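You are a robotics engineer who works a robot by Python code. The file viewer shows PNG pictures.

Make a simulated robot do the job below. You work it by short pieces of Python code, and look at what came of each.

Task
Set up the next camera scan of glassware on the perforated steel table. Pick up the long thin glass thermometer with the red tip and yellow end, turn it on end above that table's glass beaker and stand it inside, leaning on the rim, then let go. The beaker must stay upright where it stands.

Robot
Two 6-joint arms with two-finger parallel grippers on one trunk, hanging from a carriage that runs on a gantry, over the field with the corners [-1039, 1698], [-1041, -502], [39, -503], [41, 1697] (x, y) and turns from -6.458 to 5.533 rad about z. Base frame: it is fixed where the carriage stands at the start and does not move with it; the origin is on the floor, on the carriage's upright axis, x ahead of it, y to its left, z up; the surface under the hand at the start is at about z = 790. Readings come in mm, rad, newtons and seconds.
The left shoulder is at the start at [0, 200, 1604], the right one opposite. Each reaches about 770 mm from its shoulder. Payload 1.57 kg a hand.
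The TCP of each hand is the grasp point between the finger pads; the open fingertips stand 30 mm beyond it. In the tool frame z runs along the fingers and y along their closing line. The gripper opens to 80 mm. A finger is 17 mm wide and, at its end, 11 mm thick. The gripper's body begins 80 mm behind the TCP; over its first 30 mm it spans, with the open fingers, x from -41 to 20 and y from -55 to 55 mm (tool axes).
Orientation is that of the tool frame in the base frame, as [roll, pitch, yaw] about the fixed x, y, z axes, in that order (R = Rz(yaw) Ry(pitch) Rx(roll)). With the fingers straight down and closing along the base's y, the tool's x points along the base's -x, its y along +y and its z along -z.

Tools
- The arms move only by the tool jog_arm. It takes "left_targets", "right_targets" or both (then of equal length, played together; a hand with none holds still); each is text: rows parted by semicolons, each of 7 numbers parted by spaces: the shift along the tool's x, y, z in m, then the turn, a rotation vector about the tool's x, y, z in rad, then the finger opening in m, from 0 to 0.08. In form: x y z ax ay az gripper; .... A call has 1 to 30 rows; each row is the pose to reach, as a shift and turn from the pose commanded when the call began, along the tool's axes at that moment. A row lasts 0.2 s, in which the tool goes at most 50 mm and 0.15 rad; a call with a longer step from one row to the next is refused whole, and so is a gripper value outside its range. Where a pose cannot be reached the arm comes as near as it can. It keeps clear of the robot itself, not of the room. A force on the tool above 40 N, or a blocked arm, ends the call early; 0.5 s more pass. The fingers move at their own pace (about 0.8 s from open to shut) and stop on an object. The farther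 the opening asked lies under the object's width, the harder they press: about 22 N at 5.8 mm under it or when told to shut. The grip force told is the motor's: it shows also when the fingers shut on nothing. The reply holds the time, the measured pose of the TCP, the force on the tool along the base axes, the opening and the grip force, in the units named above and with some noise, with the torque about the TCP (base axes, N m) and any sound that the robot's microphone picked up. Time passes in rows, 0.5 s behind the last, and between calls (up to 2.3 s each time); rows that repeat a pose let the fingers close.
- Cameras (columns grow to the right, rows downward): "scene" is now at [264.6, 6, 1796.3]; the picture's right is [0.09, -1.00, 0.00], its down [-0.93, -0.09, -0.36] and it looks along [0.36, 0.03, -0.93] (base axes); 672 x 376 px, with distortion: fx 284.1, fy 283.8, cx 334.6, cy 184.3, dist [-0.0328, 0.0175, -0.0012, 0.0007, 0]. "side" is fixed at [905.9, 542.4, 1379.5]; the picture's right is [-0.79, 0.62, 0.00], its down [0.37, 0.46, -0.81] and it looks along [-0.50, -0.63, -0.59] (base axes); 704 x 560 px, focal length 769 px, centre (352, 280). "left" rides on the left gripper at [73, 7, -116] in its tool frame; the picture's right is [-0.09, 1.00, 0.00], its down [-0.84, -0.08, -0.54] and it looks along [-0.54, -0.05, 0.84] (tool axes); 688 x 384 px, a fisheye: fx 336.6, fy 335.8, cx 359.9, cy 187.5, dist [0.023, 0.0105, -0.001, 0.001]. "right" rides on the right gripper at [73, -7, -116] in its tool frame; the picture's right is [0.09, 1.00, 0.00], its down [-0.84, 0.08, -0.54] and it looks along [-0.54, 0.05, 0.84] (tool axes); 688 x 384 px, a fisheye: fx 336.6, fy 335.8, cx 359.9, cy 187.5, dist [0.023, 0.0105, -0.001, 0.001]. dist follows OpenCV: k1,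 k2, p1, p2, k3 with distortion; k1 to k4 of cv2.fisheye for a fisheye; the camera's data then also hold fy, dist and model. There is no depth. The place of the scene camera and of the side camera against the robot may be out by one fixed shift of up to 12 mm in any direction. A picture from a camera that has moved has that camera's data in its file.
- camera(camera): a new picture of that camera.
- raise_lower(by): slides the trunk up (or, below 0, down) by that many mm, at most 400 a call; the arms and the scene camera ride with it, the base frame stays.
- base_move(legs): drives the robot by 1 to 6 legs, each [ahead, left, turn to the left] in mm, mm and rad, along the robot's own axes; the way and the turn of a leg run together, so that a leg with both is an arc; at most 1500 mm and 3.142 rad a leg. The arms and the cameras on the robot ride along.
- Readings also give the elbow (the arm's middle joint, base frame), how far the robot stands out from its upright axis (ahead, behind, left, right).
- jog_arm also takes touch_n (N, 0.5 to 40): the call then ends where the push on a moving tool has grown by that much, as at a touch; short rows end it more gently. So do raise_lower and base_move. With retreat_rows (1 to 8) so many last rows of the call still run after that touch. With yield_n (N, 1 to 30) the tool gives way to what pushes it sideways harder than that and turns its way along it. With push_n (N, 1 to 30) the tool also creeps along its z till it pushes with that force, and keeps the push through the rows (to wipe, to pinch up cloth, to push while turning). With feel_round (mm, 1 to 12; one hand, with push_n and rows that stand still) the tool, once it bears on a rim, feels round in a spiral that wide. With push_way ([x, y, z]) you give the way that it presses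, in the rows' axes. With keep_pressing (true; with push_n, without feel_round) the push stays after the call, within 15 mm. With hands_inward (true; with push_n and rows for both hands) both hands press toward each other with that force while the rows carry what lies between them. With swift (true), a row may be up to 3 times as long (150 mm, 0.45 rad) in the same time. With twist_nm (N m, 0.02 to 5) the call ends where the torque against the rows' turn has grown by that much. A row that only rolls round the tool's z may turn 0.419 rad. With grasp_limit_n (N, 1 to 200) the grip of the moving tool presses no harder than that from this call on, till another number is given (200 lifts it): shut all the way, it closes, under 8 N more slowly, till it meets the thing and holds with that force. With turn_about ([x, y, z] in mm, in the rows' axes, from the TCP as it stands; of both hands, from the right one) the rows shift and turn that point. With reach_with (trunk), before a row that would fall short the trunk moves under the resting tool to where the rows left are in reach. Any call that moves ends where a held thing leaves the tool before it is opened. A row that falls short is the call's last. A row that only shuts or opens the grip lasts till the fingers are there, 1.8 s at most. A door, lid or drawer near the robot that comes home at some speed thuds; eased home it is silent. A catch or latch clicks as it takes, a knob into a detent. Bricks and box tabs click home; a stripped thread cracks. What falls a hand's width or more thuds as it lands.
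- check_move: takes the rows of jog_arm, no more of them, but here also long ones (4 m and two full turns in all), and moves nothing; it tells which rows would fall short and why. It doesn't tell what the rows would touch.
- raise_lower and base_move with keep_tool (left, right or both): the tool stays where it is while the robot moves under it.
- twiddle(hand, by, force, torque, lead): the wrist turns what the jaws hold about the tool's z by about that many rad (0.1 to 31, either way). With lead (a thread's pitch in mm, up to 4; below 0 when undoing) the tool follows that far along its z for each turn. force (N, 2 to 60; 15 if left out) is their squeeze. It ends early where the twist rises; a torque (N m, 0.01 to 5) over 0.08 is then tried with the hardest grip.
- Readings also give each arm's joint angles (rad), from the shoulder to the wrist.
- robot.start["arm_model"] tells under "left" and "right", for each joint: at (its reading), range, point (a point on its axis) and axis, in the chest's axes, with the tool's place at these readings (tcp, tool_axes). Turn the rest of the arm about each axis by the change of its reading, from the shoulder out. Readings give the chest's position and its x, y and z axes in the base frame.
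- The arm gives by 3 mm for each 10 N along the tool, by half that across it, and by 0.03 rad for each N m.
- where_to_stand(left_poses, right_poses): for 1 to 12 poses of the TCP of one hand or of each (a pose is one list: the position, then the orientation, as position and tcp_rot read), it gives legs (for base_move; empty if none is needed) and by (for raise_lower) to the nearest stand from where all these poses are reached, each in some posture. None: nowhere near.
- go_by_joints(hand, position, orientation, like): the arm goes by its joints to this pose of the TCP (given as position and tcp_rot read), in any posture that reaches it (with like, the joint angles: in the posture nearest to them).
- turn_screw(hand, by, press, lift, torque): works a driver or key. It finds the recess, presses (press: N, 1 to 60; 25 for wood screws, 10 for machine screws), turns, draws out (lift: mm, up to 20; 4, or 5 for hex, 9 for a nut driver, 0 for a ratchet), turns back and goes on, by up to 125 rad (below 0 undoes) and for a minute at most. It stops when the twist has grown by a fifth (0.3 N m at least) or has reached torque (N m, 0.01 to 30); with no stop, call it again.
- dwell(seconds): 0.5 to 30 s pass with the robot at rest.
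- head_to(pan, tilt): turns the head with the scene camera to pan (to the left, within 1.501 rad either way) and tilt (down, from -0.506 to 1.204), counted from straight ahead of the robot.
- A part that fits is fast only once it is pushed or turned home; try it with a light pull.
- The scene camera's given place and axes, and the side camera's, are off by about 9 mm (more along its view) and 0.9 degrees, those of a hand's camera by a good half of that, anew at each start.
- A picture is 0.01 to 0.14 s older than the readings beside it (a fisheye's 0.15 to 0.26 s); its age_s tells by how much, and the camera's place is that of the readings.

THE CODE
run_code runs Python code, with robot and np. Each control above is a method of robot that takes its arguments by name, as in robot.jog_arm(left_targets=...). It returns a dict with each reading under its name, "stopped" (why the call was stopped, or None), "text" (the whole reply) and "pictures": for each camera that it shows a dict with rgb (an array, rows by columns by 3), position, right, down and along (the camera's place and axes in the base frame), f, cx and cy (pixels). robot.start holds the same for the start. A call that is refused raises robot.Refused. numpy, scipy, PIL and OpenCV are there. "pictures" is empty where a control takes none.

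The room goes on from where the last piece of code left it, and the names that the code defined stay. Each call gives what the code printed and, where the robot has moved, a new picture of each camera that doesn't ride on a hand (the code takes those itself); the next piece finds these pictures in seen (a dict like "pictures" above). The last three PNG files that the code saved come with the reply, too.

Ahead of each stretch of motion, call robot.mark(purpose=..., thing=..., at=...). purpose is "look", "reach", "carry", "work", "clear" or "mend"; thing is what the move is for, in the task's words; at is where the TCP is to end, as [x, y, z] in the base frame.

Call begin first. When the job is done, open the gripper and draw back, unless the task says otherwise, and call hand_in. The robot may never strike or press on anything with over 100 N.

Request:
begin()

```text
The code runs in /workdir/runs/start0.
t: 0.0
left_position: [320.8, 199.5, 999.7]
left_tcp_rot: [3.142, 0.5, 3.141]
left_ft_force: [-0.9, -0.5, -0.2]
left_wrist_torque: [-0.01, 0.01, -0.01]
left_gripper_width: 79.9
left_finger_force: 0.1
left_joint angles: [0.0, -0.115, 0.0, 1.381, 0.0, -0.766, 0.0]
left_elbow: [1.2, 199.9, 1297.9]
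right_position: [378.4, -119.5, 1000.2]
right_tcp_rot: [-3.141, 0.0, -3.141]
right_ft_force: [-0.6, -0.1, -0.6]
right_wrist_torque: [0.03, 0.0, -0.01]
right_gripper_width: 80.1
right_finger_force: 0.0
right_joint angles: [-0.208, 0.668, 0.0, 0.291, 0.0, -0.96, 0.208]
right_elbow: [209.9, -155.1, 1385.8]
trunk travel left (down, up): [-604.0, 32.0]
robot x, y, heading: [0.6, 1.0, 0.001]
stands out: [423.0, 94.0, 263.0, 274.0]
chest position: [0.7, 0.2, 1604.5]
chest axes: [[1.0, 0.0, 0.0], [0.0, 1.0, 0.0], [0.0, 0.0, 1.0]]
head pan, tilt: [0.093, 1.201]
at 0 s; pictures: scene, side
```

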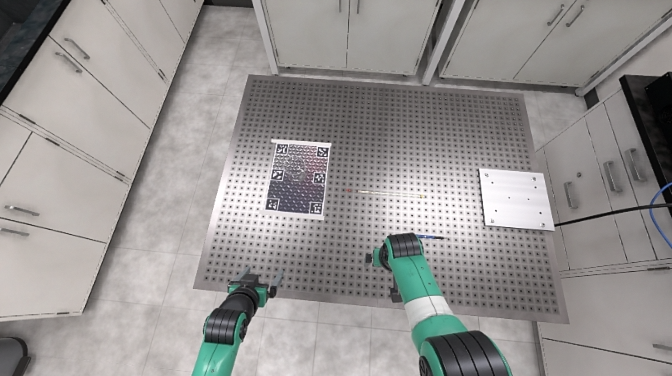

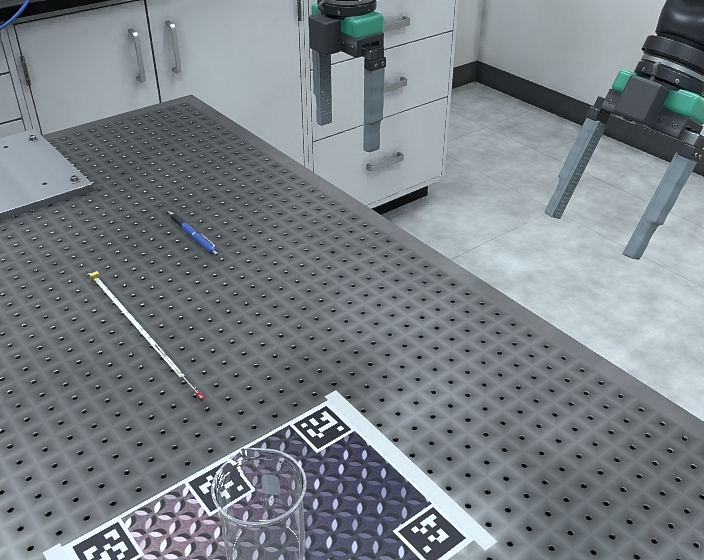

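```python
import cv2, json
from PIL import Image
print(robot.start.keys())
print(robot.start['arm_model'])
P={}
for c in ['scene','side','left','right']:
    r=robot.camera(camera=c)
    P[c]=r['pictures'][c]
    print(c,{k:v for k,v in P[c].items() if k!='rgb'})
def crop(p,box,s,name):
    im=Image.fromarray(p['rgb']).crop(box)
    im=im.resize((im.width*s,im.height*s),Image.BICUBIC); im.save(name)
crop(P['scene'],(250,120,460,250),6,'a.png')
crop(P['left'],(0,0,688,384),2,'b.png')
crop(P['right'],(0,0,688,384),2,'c.png')
```

```text
dict_keys(['stopped', 'text', 't', 'left_position', 'left_tcp_rot', 'left_ft_force', 'left_wrist_torque', 'left_gripper_width', 'left_finger_force', 'left_joint angles', 'left_elbow', 'right_position', 'right_tcp_rot', 'right_ft_force', 'right_wrist_torque', 'right_gripper_width', 'right_finger_force', 'right_joint angles', 'right_elbow', 'trunk travel left (down, up)', 'robot x, y, heading', 'stands out', 'chest position', 'chest axes', 'head pan, tilt', 'pictures', 'arm_model'])
{'left': {'at': [0.00017, -0.11449, 0.0, 1.38125, -0.00017, -0.76672, -0.00017], 'range': [[-1.8675, 1.8675], [-1.15192, 2.16421], [0.0, 0.0], [0.03491, 2.56563], [-2.86234, 2.86234], [-0.95993, 2.00713], [-3.00197, 3.00197]], 'point': [[0.0, 199.6, 95.2], [0.0, 199.6, 0.0], [-10.4, 199.6, -90.3], [-1.4, 199.6, -304.7], [60.4, 199.6, -359.1], [212.9, 199.6, -407.0], [246.5, 199.6, -468.4]], 'axis': [[0.0, 0.0, 1.0], [0.0001, -1.0, 0.0], [0.0, 0.0, 0.0], [0.0001, -1.0, 0.0], [-0.9541, -0.0001, 0.2994], [0.0001, -1.0, -0.0001], [-0.4795, -0.0001, 0.8775]], 'slides': [False, False, False, False, False, False, False], 'tcp': [320.8, 199.6, -604.4], 'tool_axes': [[-0.8775, 0.0001, -0.4795], [0.0, 1.0, 0.0002], [0.4795, 0.0001, -0.8775]]}, 'right': {'at': [-0.20857, 0.66794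, 0.0, 0.29199, 0.0, -0.95993, 0.20839], 'range': [[-1.8675, 1.8675], [-1.15192, 2.16421], [0.0, 0.0], [0.03491, 2.56563], [-2.86234, 2.86234], [-0.95993, 2.00713], [-3.00197, 3.00197]], 'point': [[0.0, -199.6, 95.2], [0.0, -199.6, 0.0], [55.1, -187.9, -71.3], [209.2, -155.3, -217.1], [250.8, -146.5, -287.6], [378.9, -119.4, -379.3], [378.9, -119.4, -449.3]], 'axis': [[0.0, 0.0, -1.0], [0.207, -0.9783, 0.0], [0.0, 0.0, 0.0], [0.207, -0.9783, 0.0], [0.8014, 0.1696, -0.5735], [0.207, -0.9783, 0.0], [0.0001, 0.0, -1.0]], 'slides': [False, False, False, False, False, False, False], 'tcp': [378.9, -119.4, -604.3], 'tool_axes': [[-1.0, -0.0001, -0.0001], [-0.0001, 1.0, 0.0], [0.0001, 0.0, -1.0]]}}
scene {'position': array([ 264.6,    6. , 1796.3]), 'right': array([ 0.0919, -0.9958,  0.    ]), 'down': array([-0.9281, -0.0856, -0.3624]), 'along': array([ 0.3608,  0.0333, -0.932 ]), 'f': 284.1, 'cx': 334.6, 'cy': 184.3, 'fy': 283.8, 'dist': array([-0.0328,  0.0175, -0.0012,  0.0007,  0.    ]), 'model': 'radial', 'age_s': 0.101}
side {'position': array([ 905.9,  542.4, 1379.5]), 'right': array([-0.7854,  0.6189,  0.    ]), 'down': array([ 0.3657,  0.464 , -0.8068]), 'along': array([-0.4994, -0.6337, -0.5908]), 'f': 769.3, 'cx': 352.0, 'cy': 280.0, 'age_s': 0.083}
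left {'position': array([ 201.3,  207.7, 1066.8]), 'right': array([0.0809, 0.9957, 0.045 ]), 'down': array([ 0.4754, -0.0783,  0.8763]), 'along': array([ 0.8761, -0.0495, -0.4797]), 'f': 336.6, 'cx': 359.9, 'cy': 187.5, 'fy': 335.8, 'dist': array([ 0.023 ,  0.0105, -0.001 ,  0.001 ]), 'model': 'fisheye', 'age_s': 0.224}
right {'position': array([ 305.5, -126.5, 1115.4]), 'right': array([-9.130e-02,  9.958e-01,  4.000e-04]), 'down': array([0.8371, 0.0765, 0.5417]), 'along': array([ 0.5395,  0.0497, -0.8405]), 'f': 336.6, 'cx': 359.9, 'cy': 187.5, 'fy': 335.8, 'dist': array([ 0.023 ,  0.0105, -0.001 ,  0.001 ]), 'model': 'fisheye', 'age_s': 0.205}
at 0 s; pictures: a.png, b.png, c.png
```

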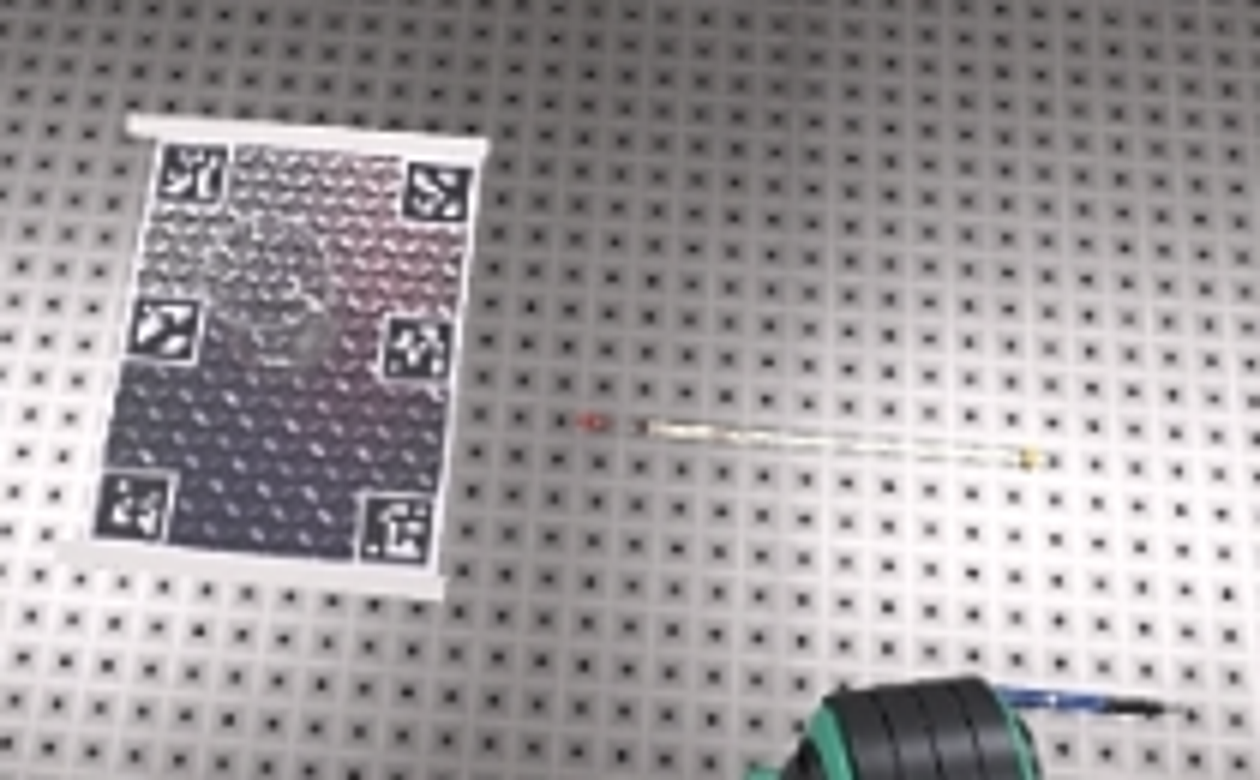

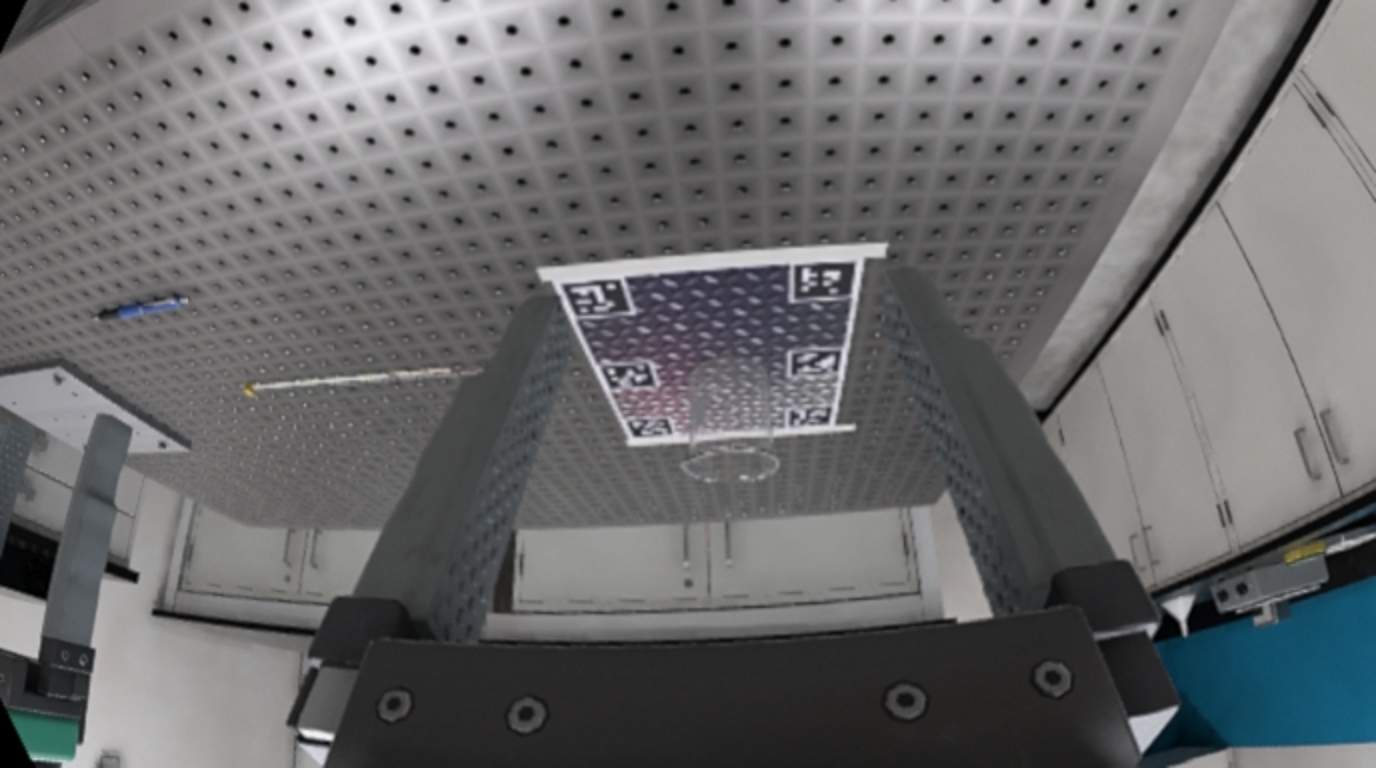

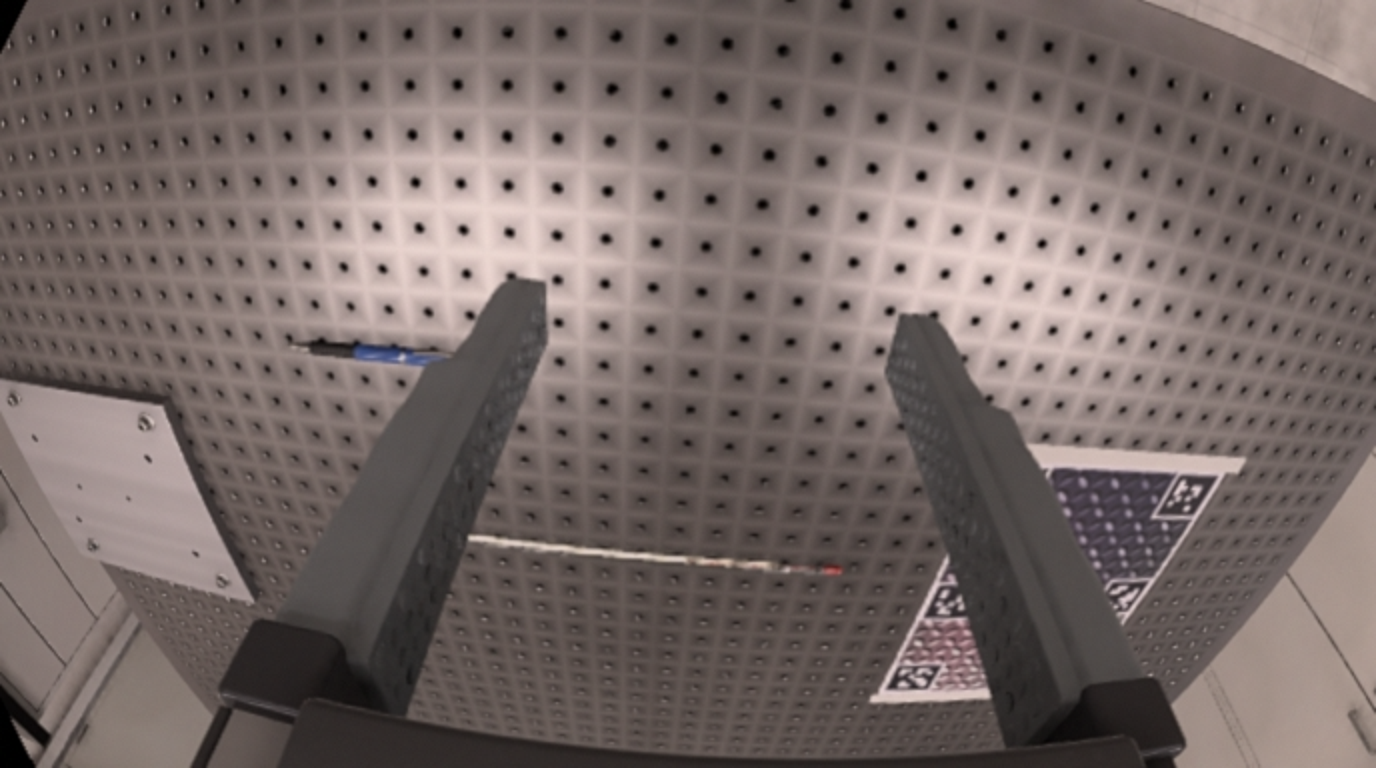

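```python
from scipy.spatial.transform import Rotation as Rot
def Kof(p): return np.array([[p['f'],0,p['cx']],[0,p.get('fy',p['f']),p['cy']],[0,0,1.]])
def Rof(p):
    R=np.array([p['right'],p['down'],p['along']]).T
    u,s,vt=np.linalg.svd(R); return u@vt
def rays_cam(p,uv):
    uv=np.array(uv,float).reshape(-1,1,2); K=Kof(p)
    m=p.get('model')
    if m=='fisheye': n=cv2.fisheye.undistortPoints(uv,K,np.array(p['dist'],float))
    elif m=='radial': n=cv2.undistortPoints(uv,K,np.array(p['dist'],float))
    else: n=cv2.undistortPoints(uv,K,np.zeros(5))
    n=n.reshape(-1,2); d=np.c_[n,np.ones(len(n))]
    return d/np.linalg.norm(d,axis=1,keepdims=True)
def rays(p,uv): return rays_cam(p,uv)@Rof(p).T
def onz(p,uv,z):
    d=rays(p,uv); o=np.array(p['position'],float)
    return o+d*((z-o[2])/d[:,2])[:,None]
def proj(p,X):
    X=np.array(X,float).reshape(-1,3); c=(X-np.array(p['position']))@Rof(p); K=Kof(p)
    m=p.get('model')
    if m=='fisheye': uv,_=cv2.fisheye.projectPoints(c.reshape(-1,1,3),np.zeros(3),np.zeros(3),K,np.array(p['dist'],float))
    else: uv,_=cv2.projectPoints(c.reshape(-1,1,3),np.zeros(3),np.zeros(3),K,np.array(p['dist'],float) if m else np.zeros(5))
    return uv.reshape(-1,2)
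def tri(obs):
    A=np.zeros((3,3));b=np.zeros(3)
    for p,uv in obs:
        d=rays(p,uv)[0];M=np.eye(3)-np.outer(d,d);A+=M;b+=M@np.array(p['position'])
    X=np.linalg.solve(A,b)
    return X,[np.round(proj(p,X)[0]-uv,1) for p,uv in obs]
np.set_printoptions(precision=3,suppress=True)
print('red',onz(P['scene'],[348.2,189.8],793),onz(P['side'],[199,395],793),onz(P['right'],[415.5,285],793))
print('yel',onz(P['scene'],[421.2,195.8],793),onz(P['side'],[94,275],793),onz(P['left'],[124.3,194.3],793))
def avg(c,n=8):
    a=[robot.camera(camera=c)['pictures'][c] for i in range(n)]
    p=dict(a[-1]); p['rgb']=np.mean([q['rgb'].astype(float) for q in a],0).round().astype(np.uint8)
    for k in ['position','right','down','along']: p[k]=np.mean([q[k] for q in a],0)
    return p
for c in P: P[c]=avg(c,4)
crop(P['side'],(170,420,350,560),7,'a.png')
crop(P['left'],(310,160,420,260),10,'b.png')
crop(P['side'],(70,255,230,415),7,'c.png')
```

```text
red [[635.602 -11.123 793.   ]] [[668.046 -24.339 793.   ]] [[674.57  -10.792 793.   ]]
yel [[ 636.65  -284.831  793.   ]] [[ 667.164 -303.265  793.   ]] [[ 654.289 -275.11   793.   ]]
at 0 s; pictures: a.png, b.png, c.png
```

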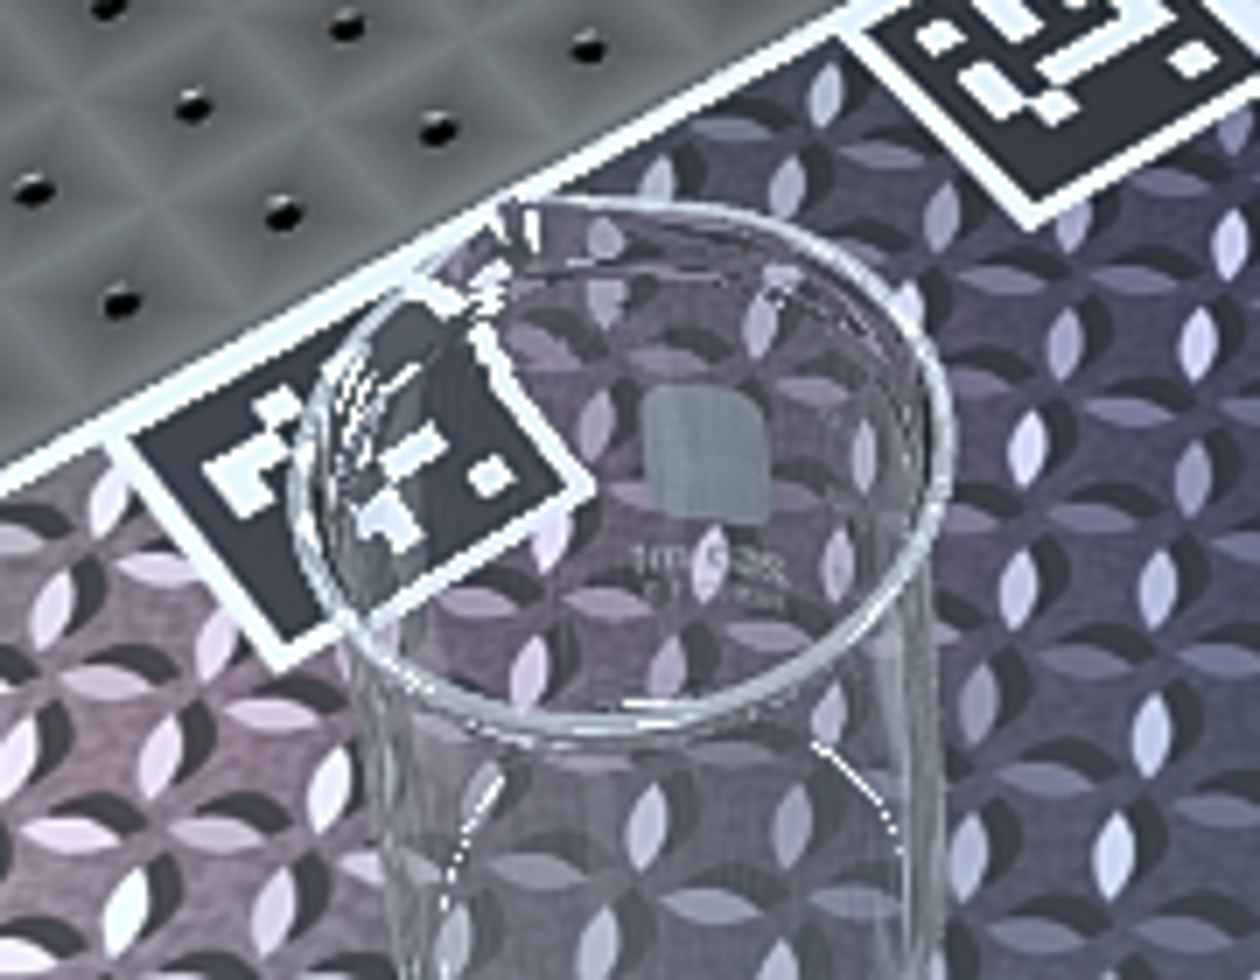

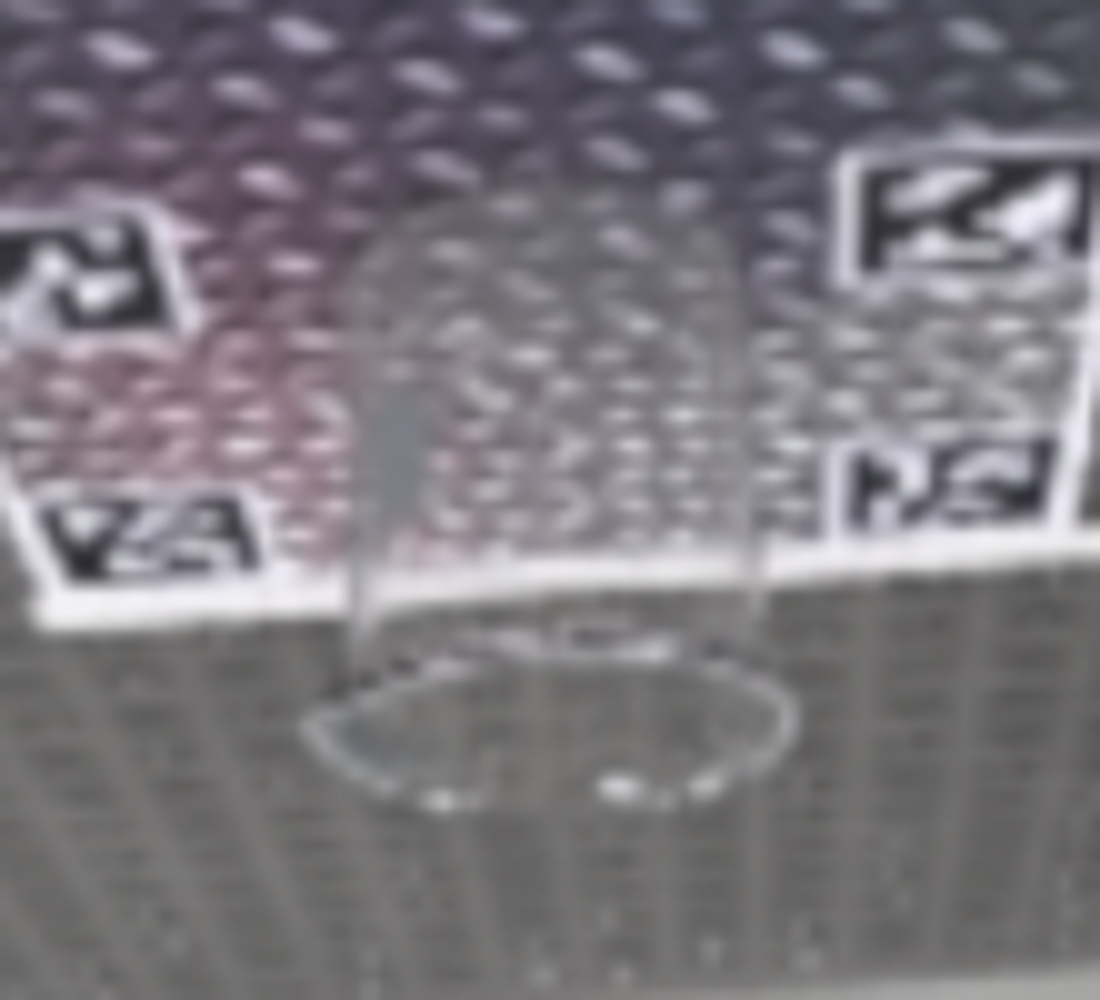

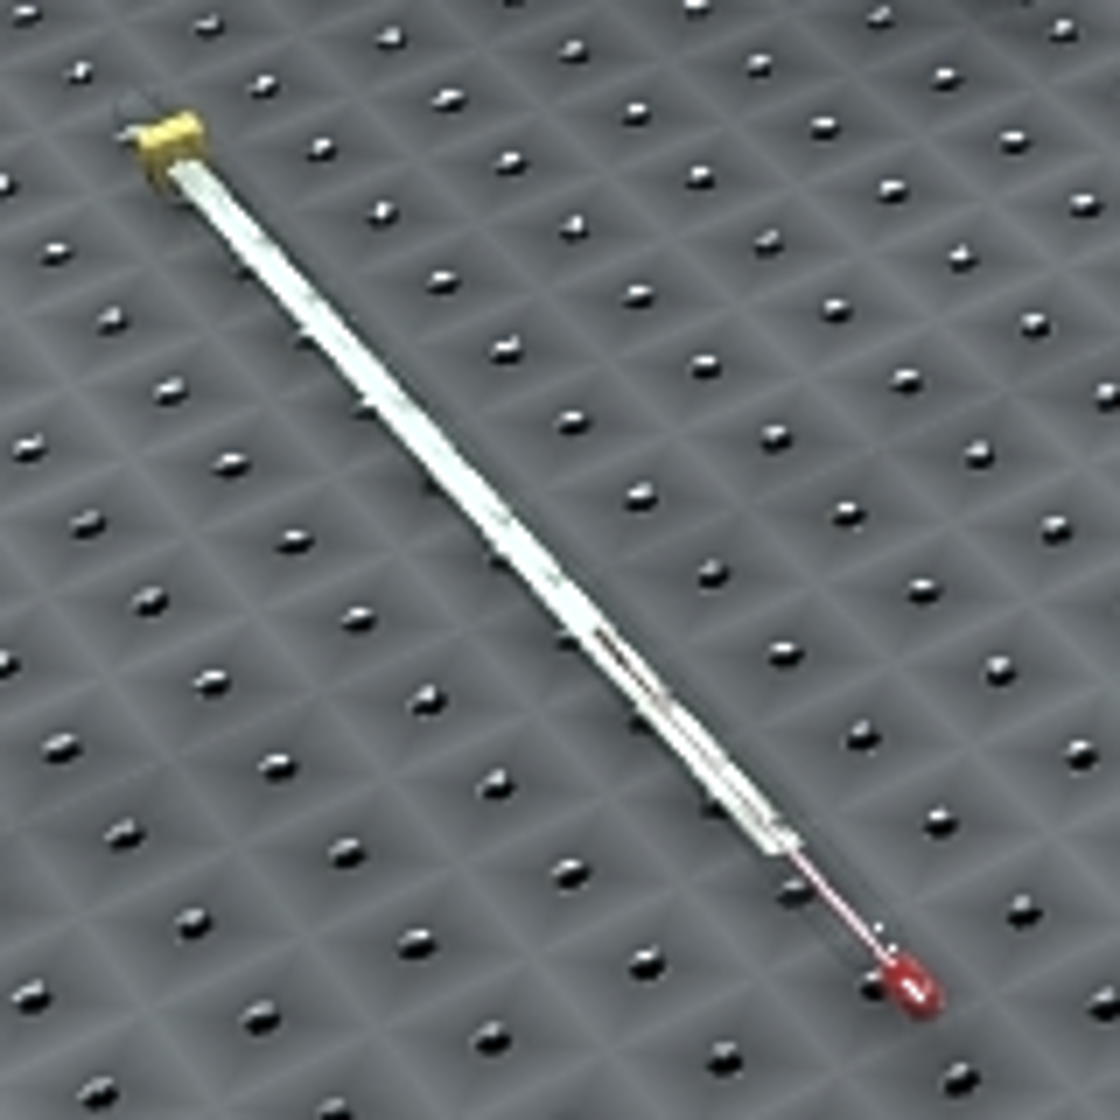

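```python
from scipy import ndimage as ndi
from scipy.optimize import least_squares
def ortho(p,z=790,x0=250,x1=950,y0=-550,y1=550,s=1.0):
    xs=np.arange(x1,x0,-s);ys=np.arange(y1,y0,-s)
    X,Y=np.meshgrid(xs,ys,indexing='ij')
    uv=proj(p,np.c_[X.ravel(),Y.ravel(),np.full(X.size,z)]).astype(np.float32)
    return cv2.remap(p['rgb'],uv[:,0].reshape(X.shape),uv[:,1].reshape(X.shape),cv2.INTER_CUBIC)
o=[ortho(P[c]) for c in P]
Image.fromarray(np.vstack([np.hstack(o[:2]),np.hstack(o[2:])])).save('a.png')
def holes(p,s1,thr):
    g=np.log(p['rgb'].astype(float).mean(2)+10)
    d=ndi.gaussian_filter(g,s1*2.0)-ndi.gaussian_filter(g,s1)
    m=(d==ndi.maximum_filter(d,5))&(d>thr)
    out=[]
    for v,u in zip(*np.nonzero(m)):
        if 2<u<g.shape[1]-3 and 2<v<g.shape[0]-3:
            du=0.5*(d[v,u-1]-d[v,u+1])/(d[v,u-1]-2*d[v,u]+d[v,u+1]);dv=0.5*(d[v-1,u]-d[v+1,u])/(d[v-1,u]-2*d[v,u]+d[v+1,u])
            out.append([u+du,v+dv])
    return np.array(out)
H={c:holes(P[c],1.0 if c=='scene' else 1.4,0.05) for c in P}
print({c:len(H[c]) for c in H})
```

```text
{'scene': 2292, 'side': 1627, 'left': 1046, 'right': 1040}
at 0 s; pictures: none, as the robot has not moved
```

View /workdir/runs/start0/a.png

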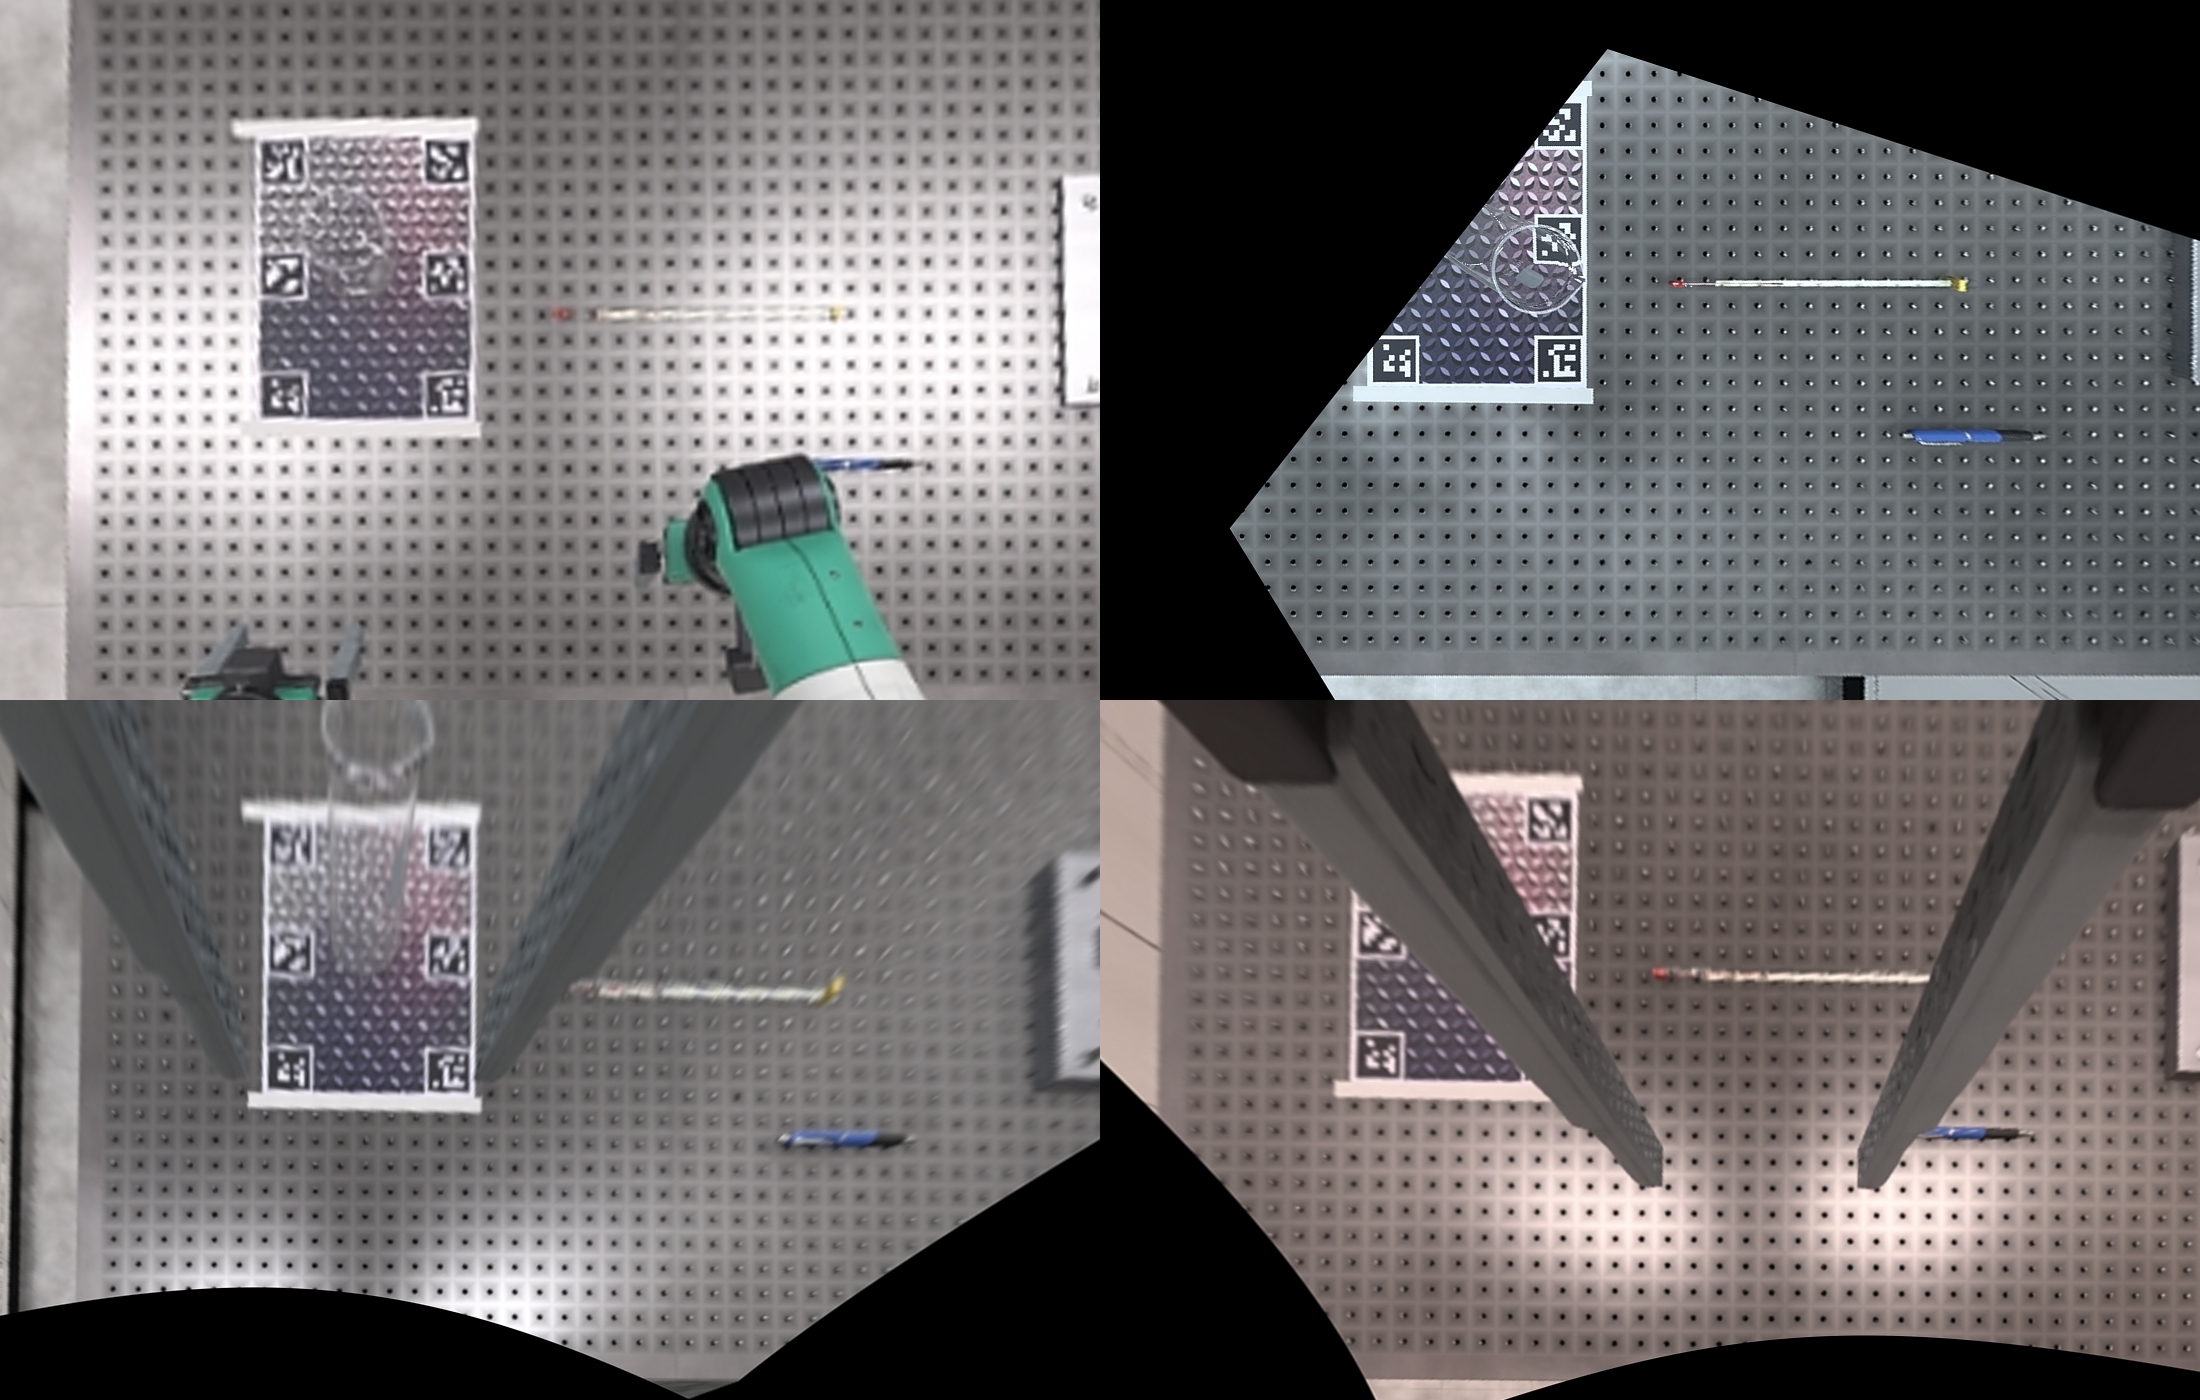

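```python
def withpose(p,x):
    q=dict(p); R=Rot.from_rotvec(x[3:6]).as_matrix()@Rof(p)
    q['position']=np.array(p['position'])+x[:3]; q['right'],q['down'],q['along']=R.T
    return q
S=25.4; G0=np.array([540.,55.,790.])
def gpt(ij): return np.c_[G0[0]+S*ij[:,0],G0[1]+S*ij[:,1],np.full(len(ij),G0[2])]
def fitgrid(p,h,x0,center,rads=(60,100,150,200,300,400,400),tol=6):
    x=np.array(x0,float)
    for k,rad in enumerate(rads):
        q=withpose(p,x); X=onz(q,h,G0[2]); ij=np.round((X[:,:2]-G0[:2])/S); G=gpt(ij)
        e=np.linalg.norm(X-G,axis=1)
        ok=(np.linalg.norm(X[:,:2]-center,axis=1)<rad)&(e<tol)&(ij[:,0]>=-9)&(ij[:,1]<=15)&~((ij[:,0]>=0)&(ij[:,1]>=1)&(ij[:,1]<=10))
        if k>2: ok&=np.linalg.norm(proj(q,G)-h,axis=1)<1.5
        w=0.05 if k<2 else 0.001
        f=lambda x:np.r_[(proj(withpose(p,x),G[ok])-h[ok]).ravel(),w*(x[:3]-x0[:3]),w*x[3:]*500]
        r=least_squares(f,x,loss='soft_l1',f_scale=0.4,x_scale=[1,1,1,.002,.002,.002]);x=r.x
    print(ok.sum(),'rms',np.sqrt(np.mean(r.fun[:-6]**2)).round(2),x[:3],np.degrees(x[3:]))
    return withpose(p,x),x,(G[ok],h[ok])
seed={'scene':(491,443),'side':(503,408),'left':(491,418),'right':(487,409)}
cen={'scene':(480,50),'side':(500,50),'left':(400,200),'right':(420,-100)}
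Q={};XX={}
for c in P:
    sx,sy=950-seed[c][1],550-seed[c][0]
    Q[c],XX[c],_=fitgrid(P[c],H[c],np.array([G0[0]-sx,G0[1]-sy,0,0,0,0]),np.array(cen[c]),tol=8)
o=[ortho(Q[c]) for c in P]
Image.fromarray(np.vstack([np.hstack(o[:2]),np.hstack(o[2:])])).save('o1.png')
```

```text
411 rms 0.13 [ 19.516  -5.507 -18.57 ] [ 0.156 -0.959 -0.198]
424 rms 0.22 [-6.088  0.533 -7.246] [-0.     0.07  -0.008]
241 rms 0.31 [-3.337 -2.563  1.613] [-0.316 -0.751  0.306]
403 rms 0.29 [ 4.052 -0.497 -8.315] [-0.252 -0.297  0.523]
at 0 s; pictures: none, as the robot has not moved
```

View /workdir/runs/start0/o1.png

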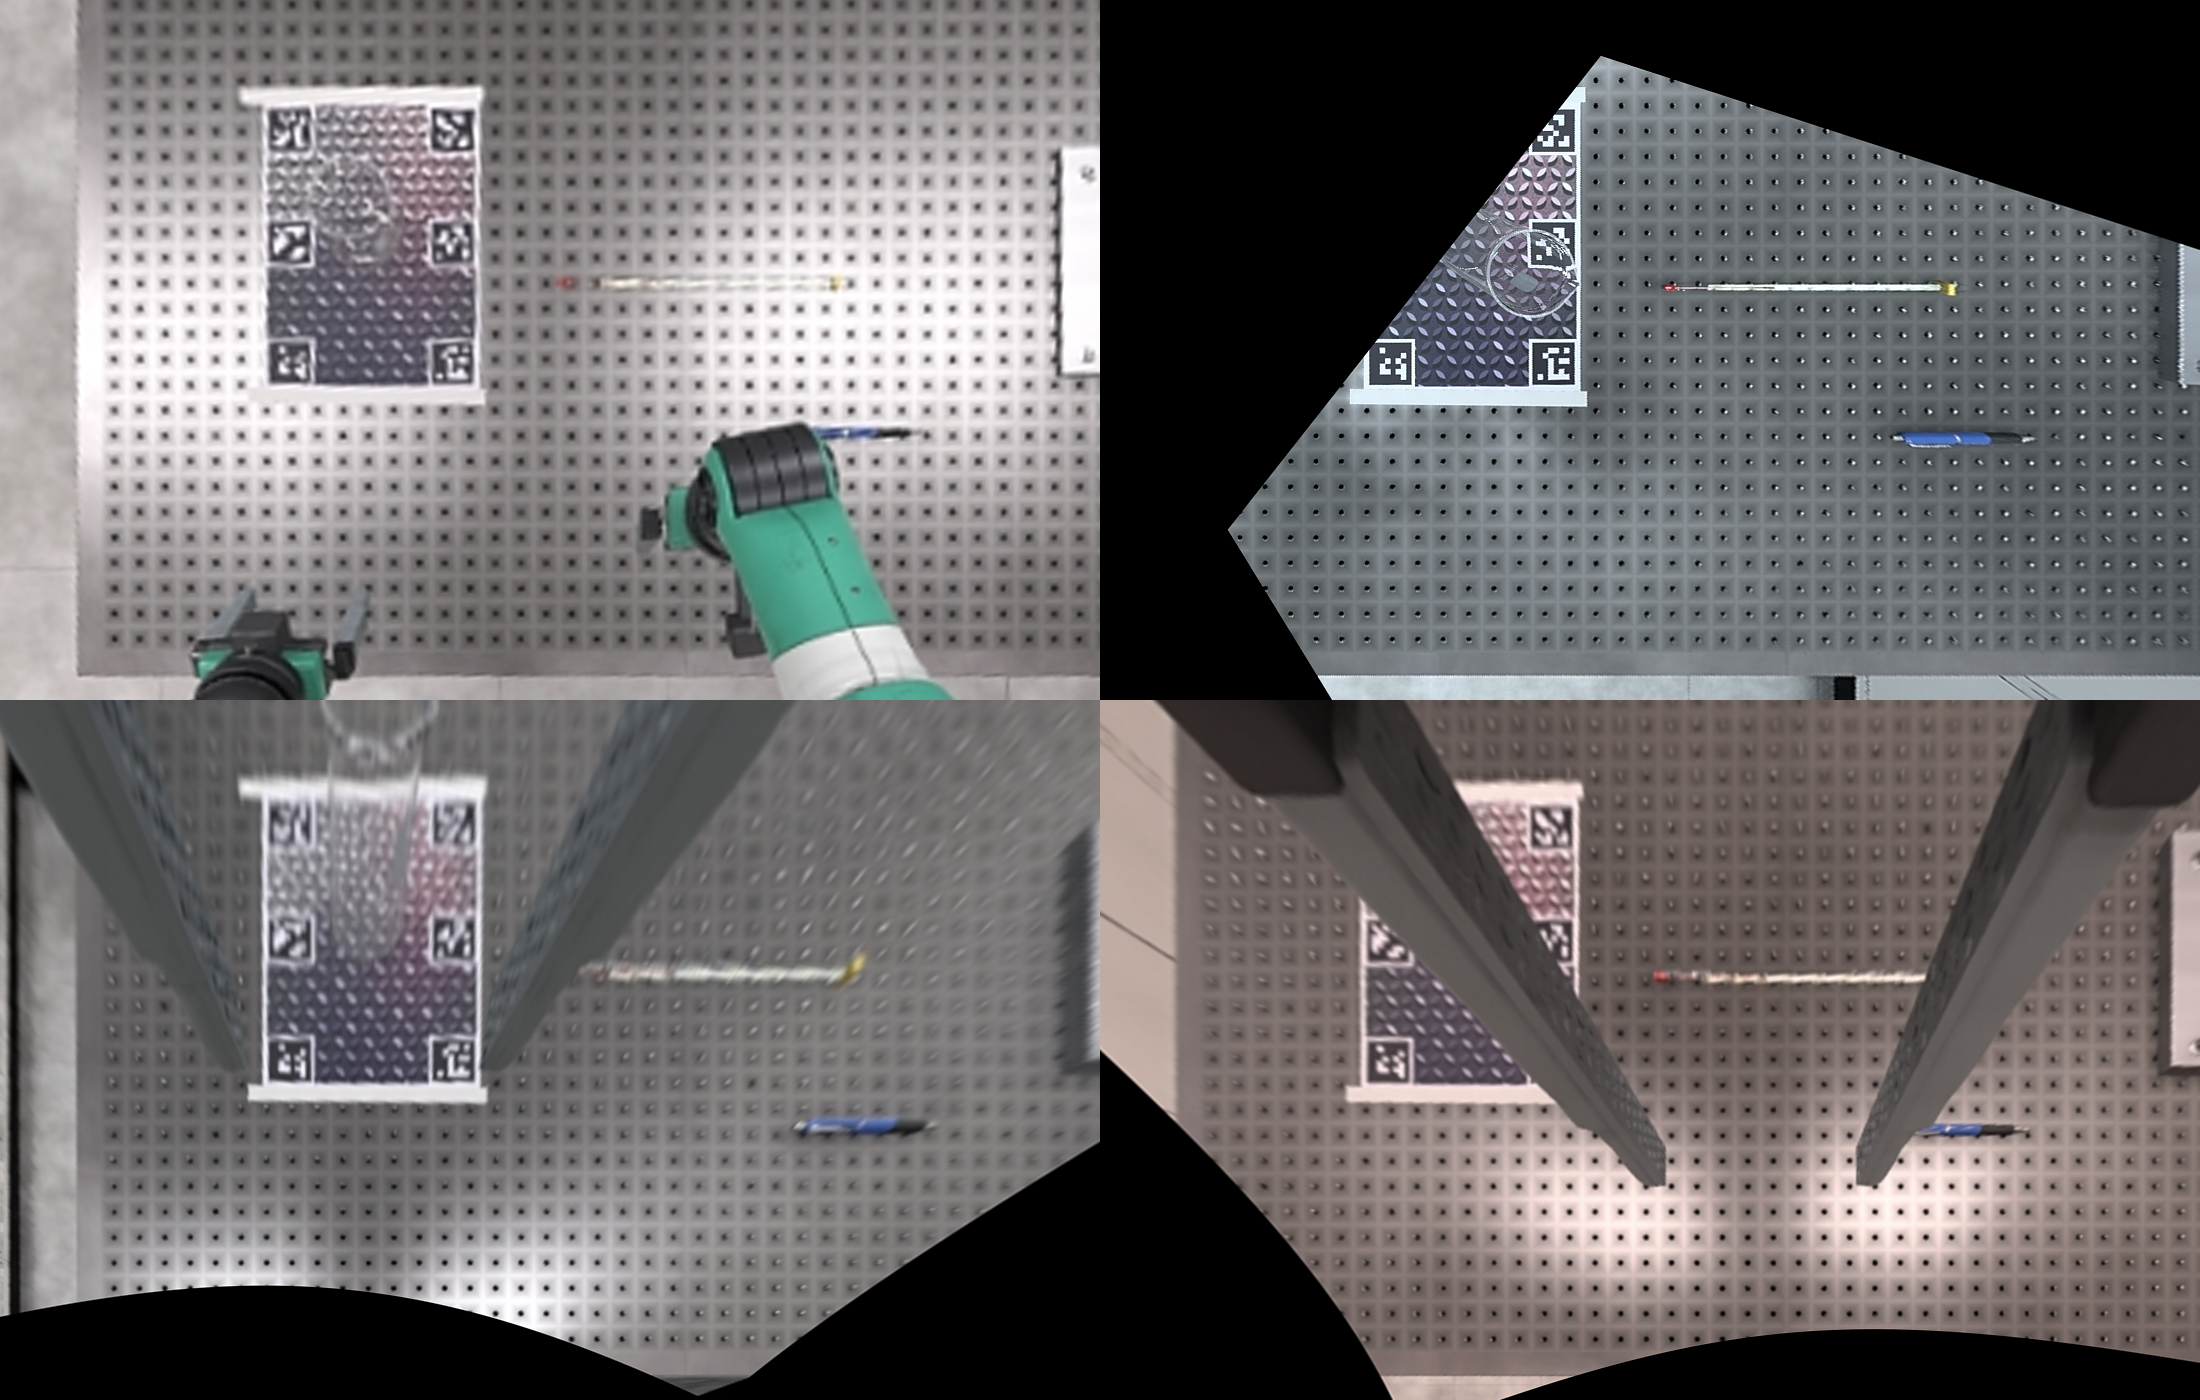

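```python
def c2(u,v,x0,y0,s): return np.array([x0+(u+.5)/s-.5,y0+(v+.5)/s-.5])
print('red',tri([(Q['side'],c2(912,988,70,255,7)),(Q['scene'],c2(592,421,250,120,6)),(Q['right'],c2(831,571,0,0,2))]))
print('yel',tri([(Q['side'],c2(171,146,70,255,7)),(Q['scene'],c2(1030,458,250,120,6)),(Q['left'],c2(249,389,0,0,2))]))
rs=np.array([c2(u,v,170,420,7) for u,v in [(620,205),(720,213),(820,252),(900,322),(943,430),(925,540),(860,630),(760,695),(640,724),(520,716),(410,680),(330,600),(298,500),(318,400),(370,320)]])
rl=np.array([c2(u,v,310,160,10) for u,v in [(445,666),(560,652),(650,652),(740,675),(790,718),(760,765),(705,788),(620,800),(440,800),(370,780)]])
def f(x):
    o=[]
    for p,uv in [(Q['side'],rs),(Q['left'],rl)]:
        t=np.linspace(0,2*np.pi,1500); c=proj(p,np.c_[x[0]+x[3]*np.cos(t),x[1]+x[3]*np.sin(t),x[2]+0*t])
        o+= [np.min(np.linalg.norm(c-u,axis=1)) for u in uv]
    return np.array(o)
r=least_squares(f,[720,185,920,35],diff_step=1e-4);print(r.x,r.fun); BK=r.x
def draw(p,pts,box,s,name=None,col=(255,0,0)):
    im=Image.fromarray(p['rgb']).crop(box); im=np.array(im.resize((im.width*s,im.height*s),Image.BICUBIC))
    for u,v in proj(p,pts): cv2.circle(im,(int(round((u+.5-box[0])*s-.5)),int(round((v+.5-box[1])*s-.5))),2,col,-1)
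    if name: Image.fromarray(im).save(name)
    return im
def Rt(rot): return Rot.from_euler('xyz',rot).as_matrix()
def tips(r,h):
    w=r[h+'_gripper_width']/2
    return np.array([np.array(r[h+'_position'])+Rt(r[h+'_tcp_rot'])@[x,sg*(w+t),30] for x in(-8.5,8.5) for sg in(-1,1) for t in (0,11)])
st=robot.start
draw(Q['side'],tips(st,'right'),(290,60,410,170),8,'a.png')
draw(Q['side'],tips(st,'left'),(530,160,680,280),7,'b.png')
t=np.linspace(0,2*np.pi,24)
circ=lambda x,y,z,r:np.c_[x+r*np.cos(t),y+r*np.sin(t),z+0*t]
bp=np.vstack([circ(*BK),circ(BK[0],BK[1],790,30)])
Image.fromarray(np.hstack([draw(Q['left'],bp,(325,165,405,255),10),draw(Q['scene'],bp,(275,145,320,190),20)])).save('c.png')
_=robot.camera(camera='side')
```

```text
red (array([665.739, -13.883, 796.837]), [array([-1.3, -0.9]), array([-0.3, -0. ]), array([-0. , -0.8])])
yel (array([ 664.91 , -284.441,  798.232]), [array([ 0.5, -0.3]), array([ 0.2, -0.1]), array([ 0.3, -0.2])])
[711.729 185.13  880.331  36.54 ] [0.57  0.08  0.516 0.675 0.249 0.397 0.681 0.628 0.008 0.69  0.008 0.275
 0.109 0.072 0.369 0.474 0.064 0.121 0.46  0.633 0.205 0.243 0.284 0.164
 0.576]
at 0 s; pictures: a.png, b.png, c.png
```

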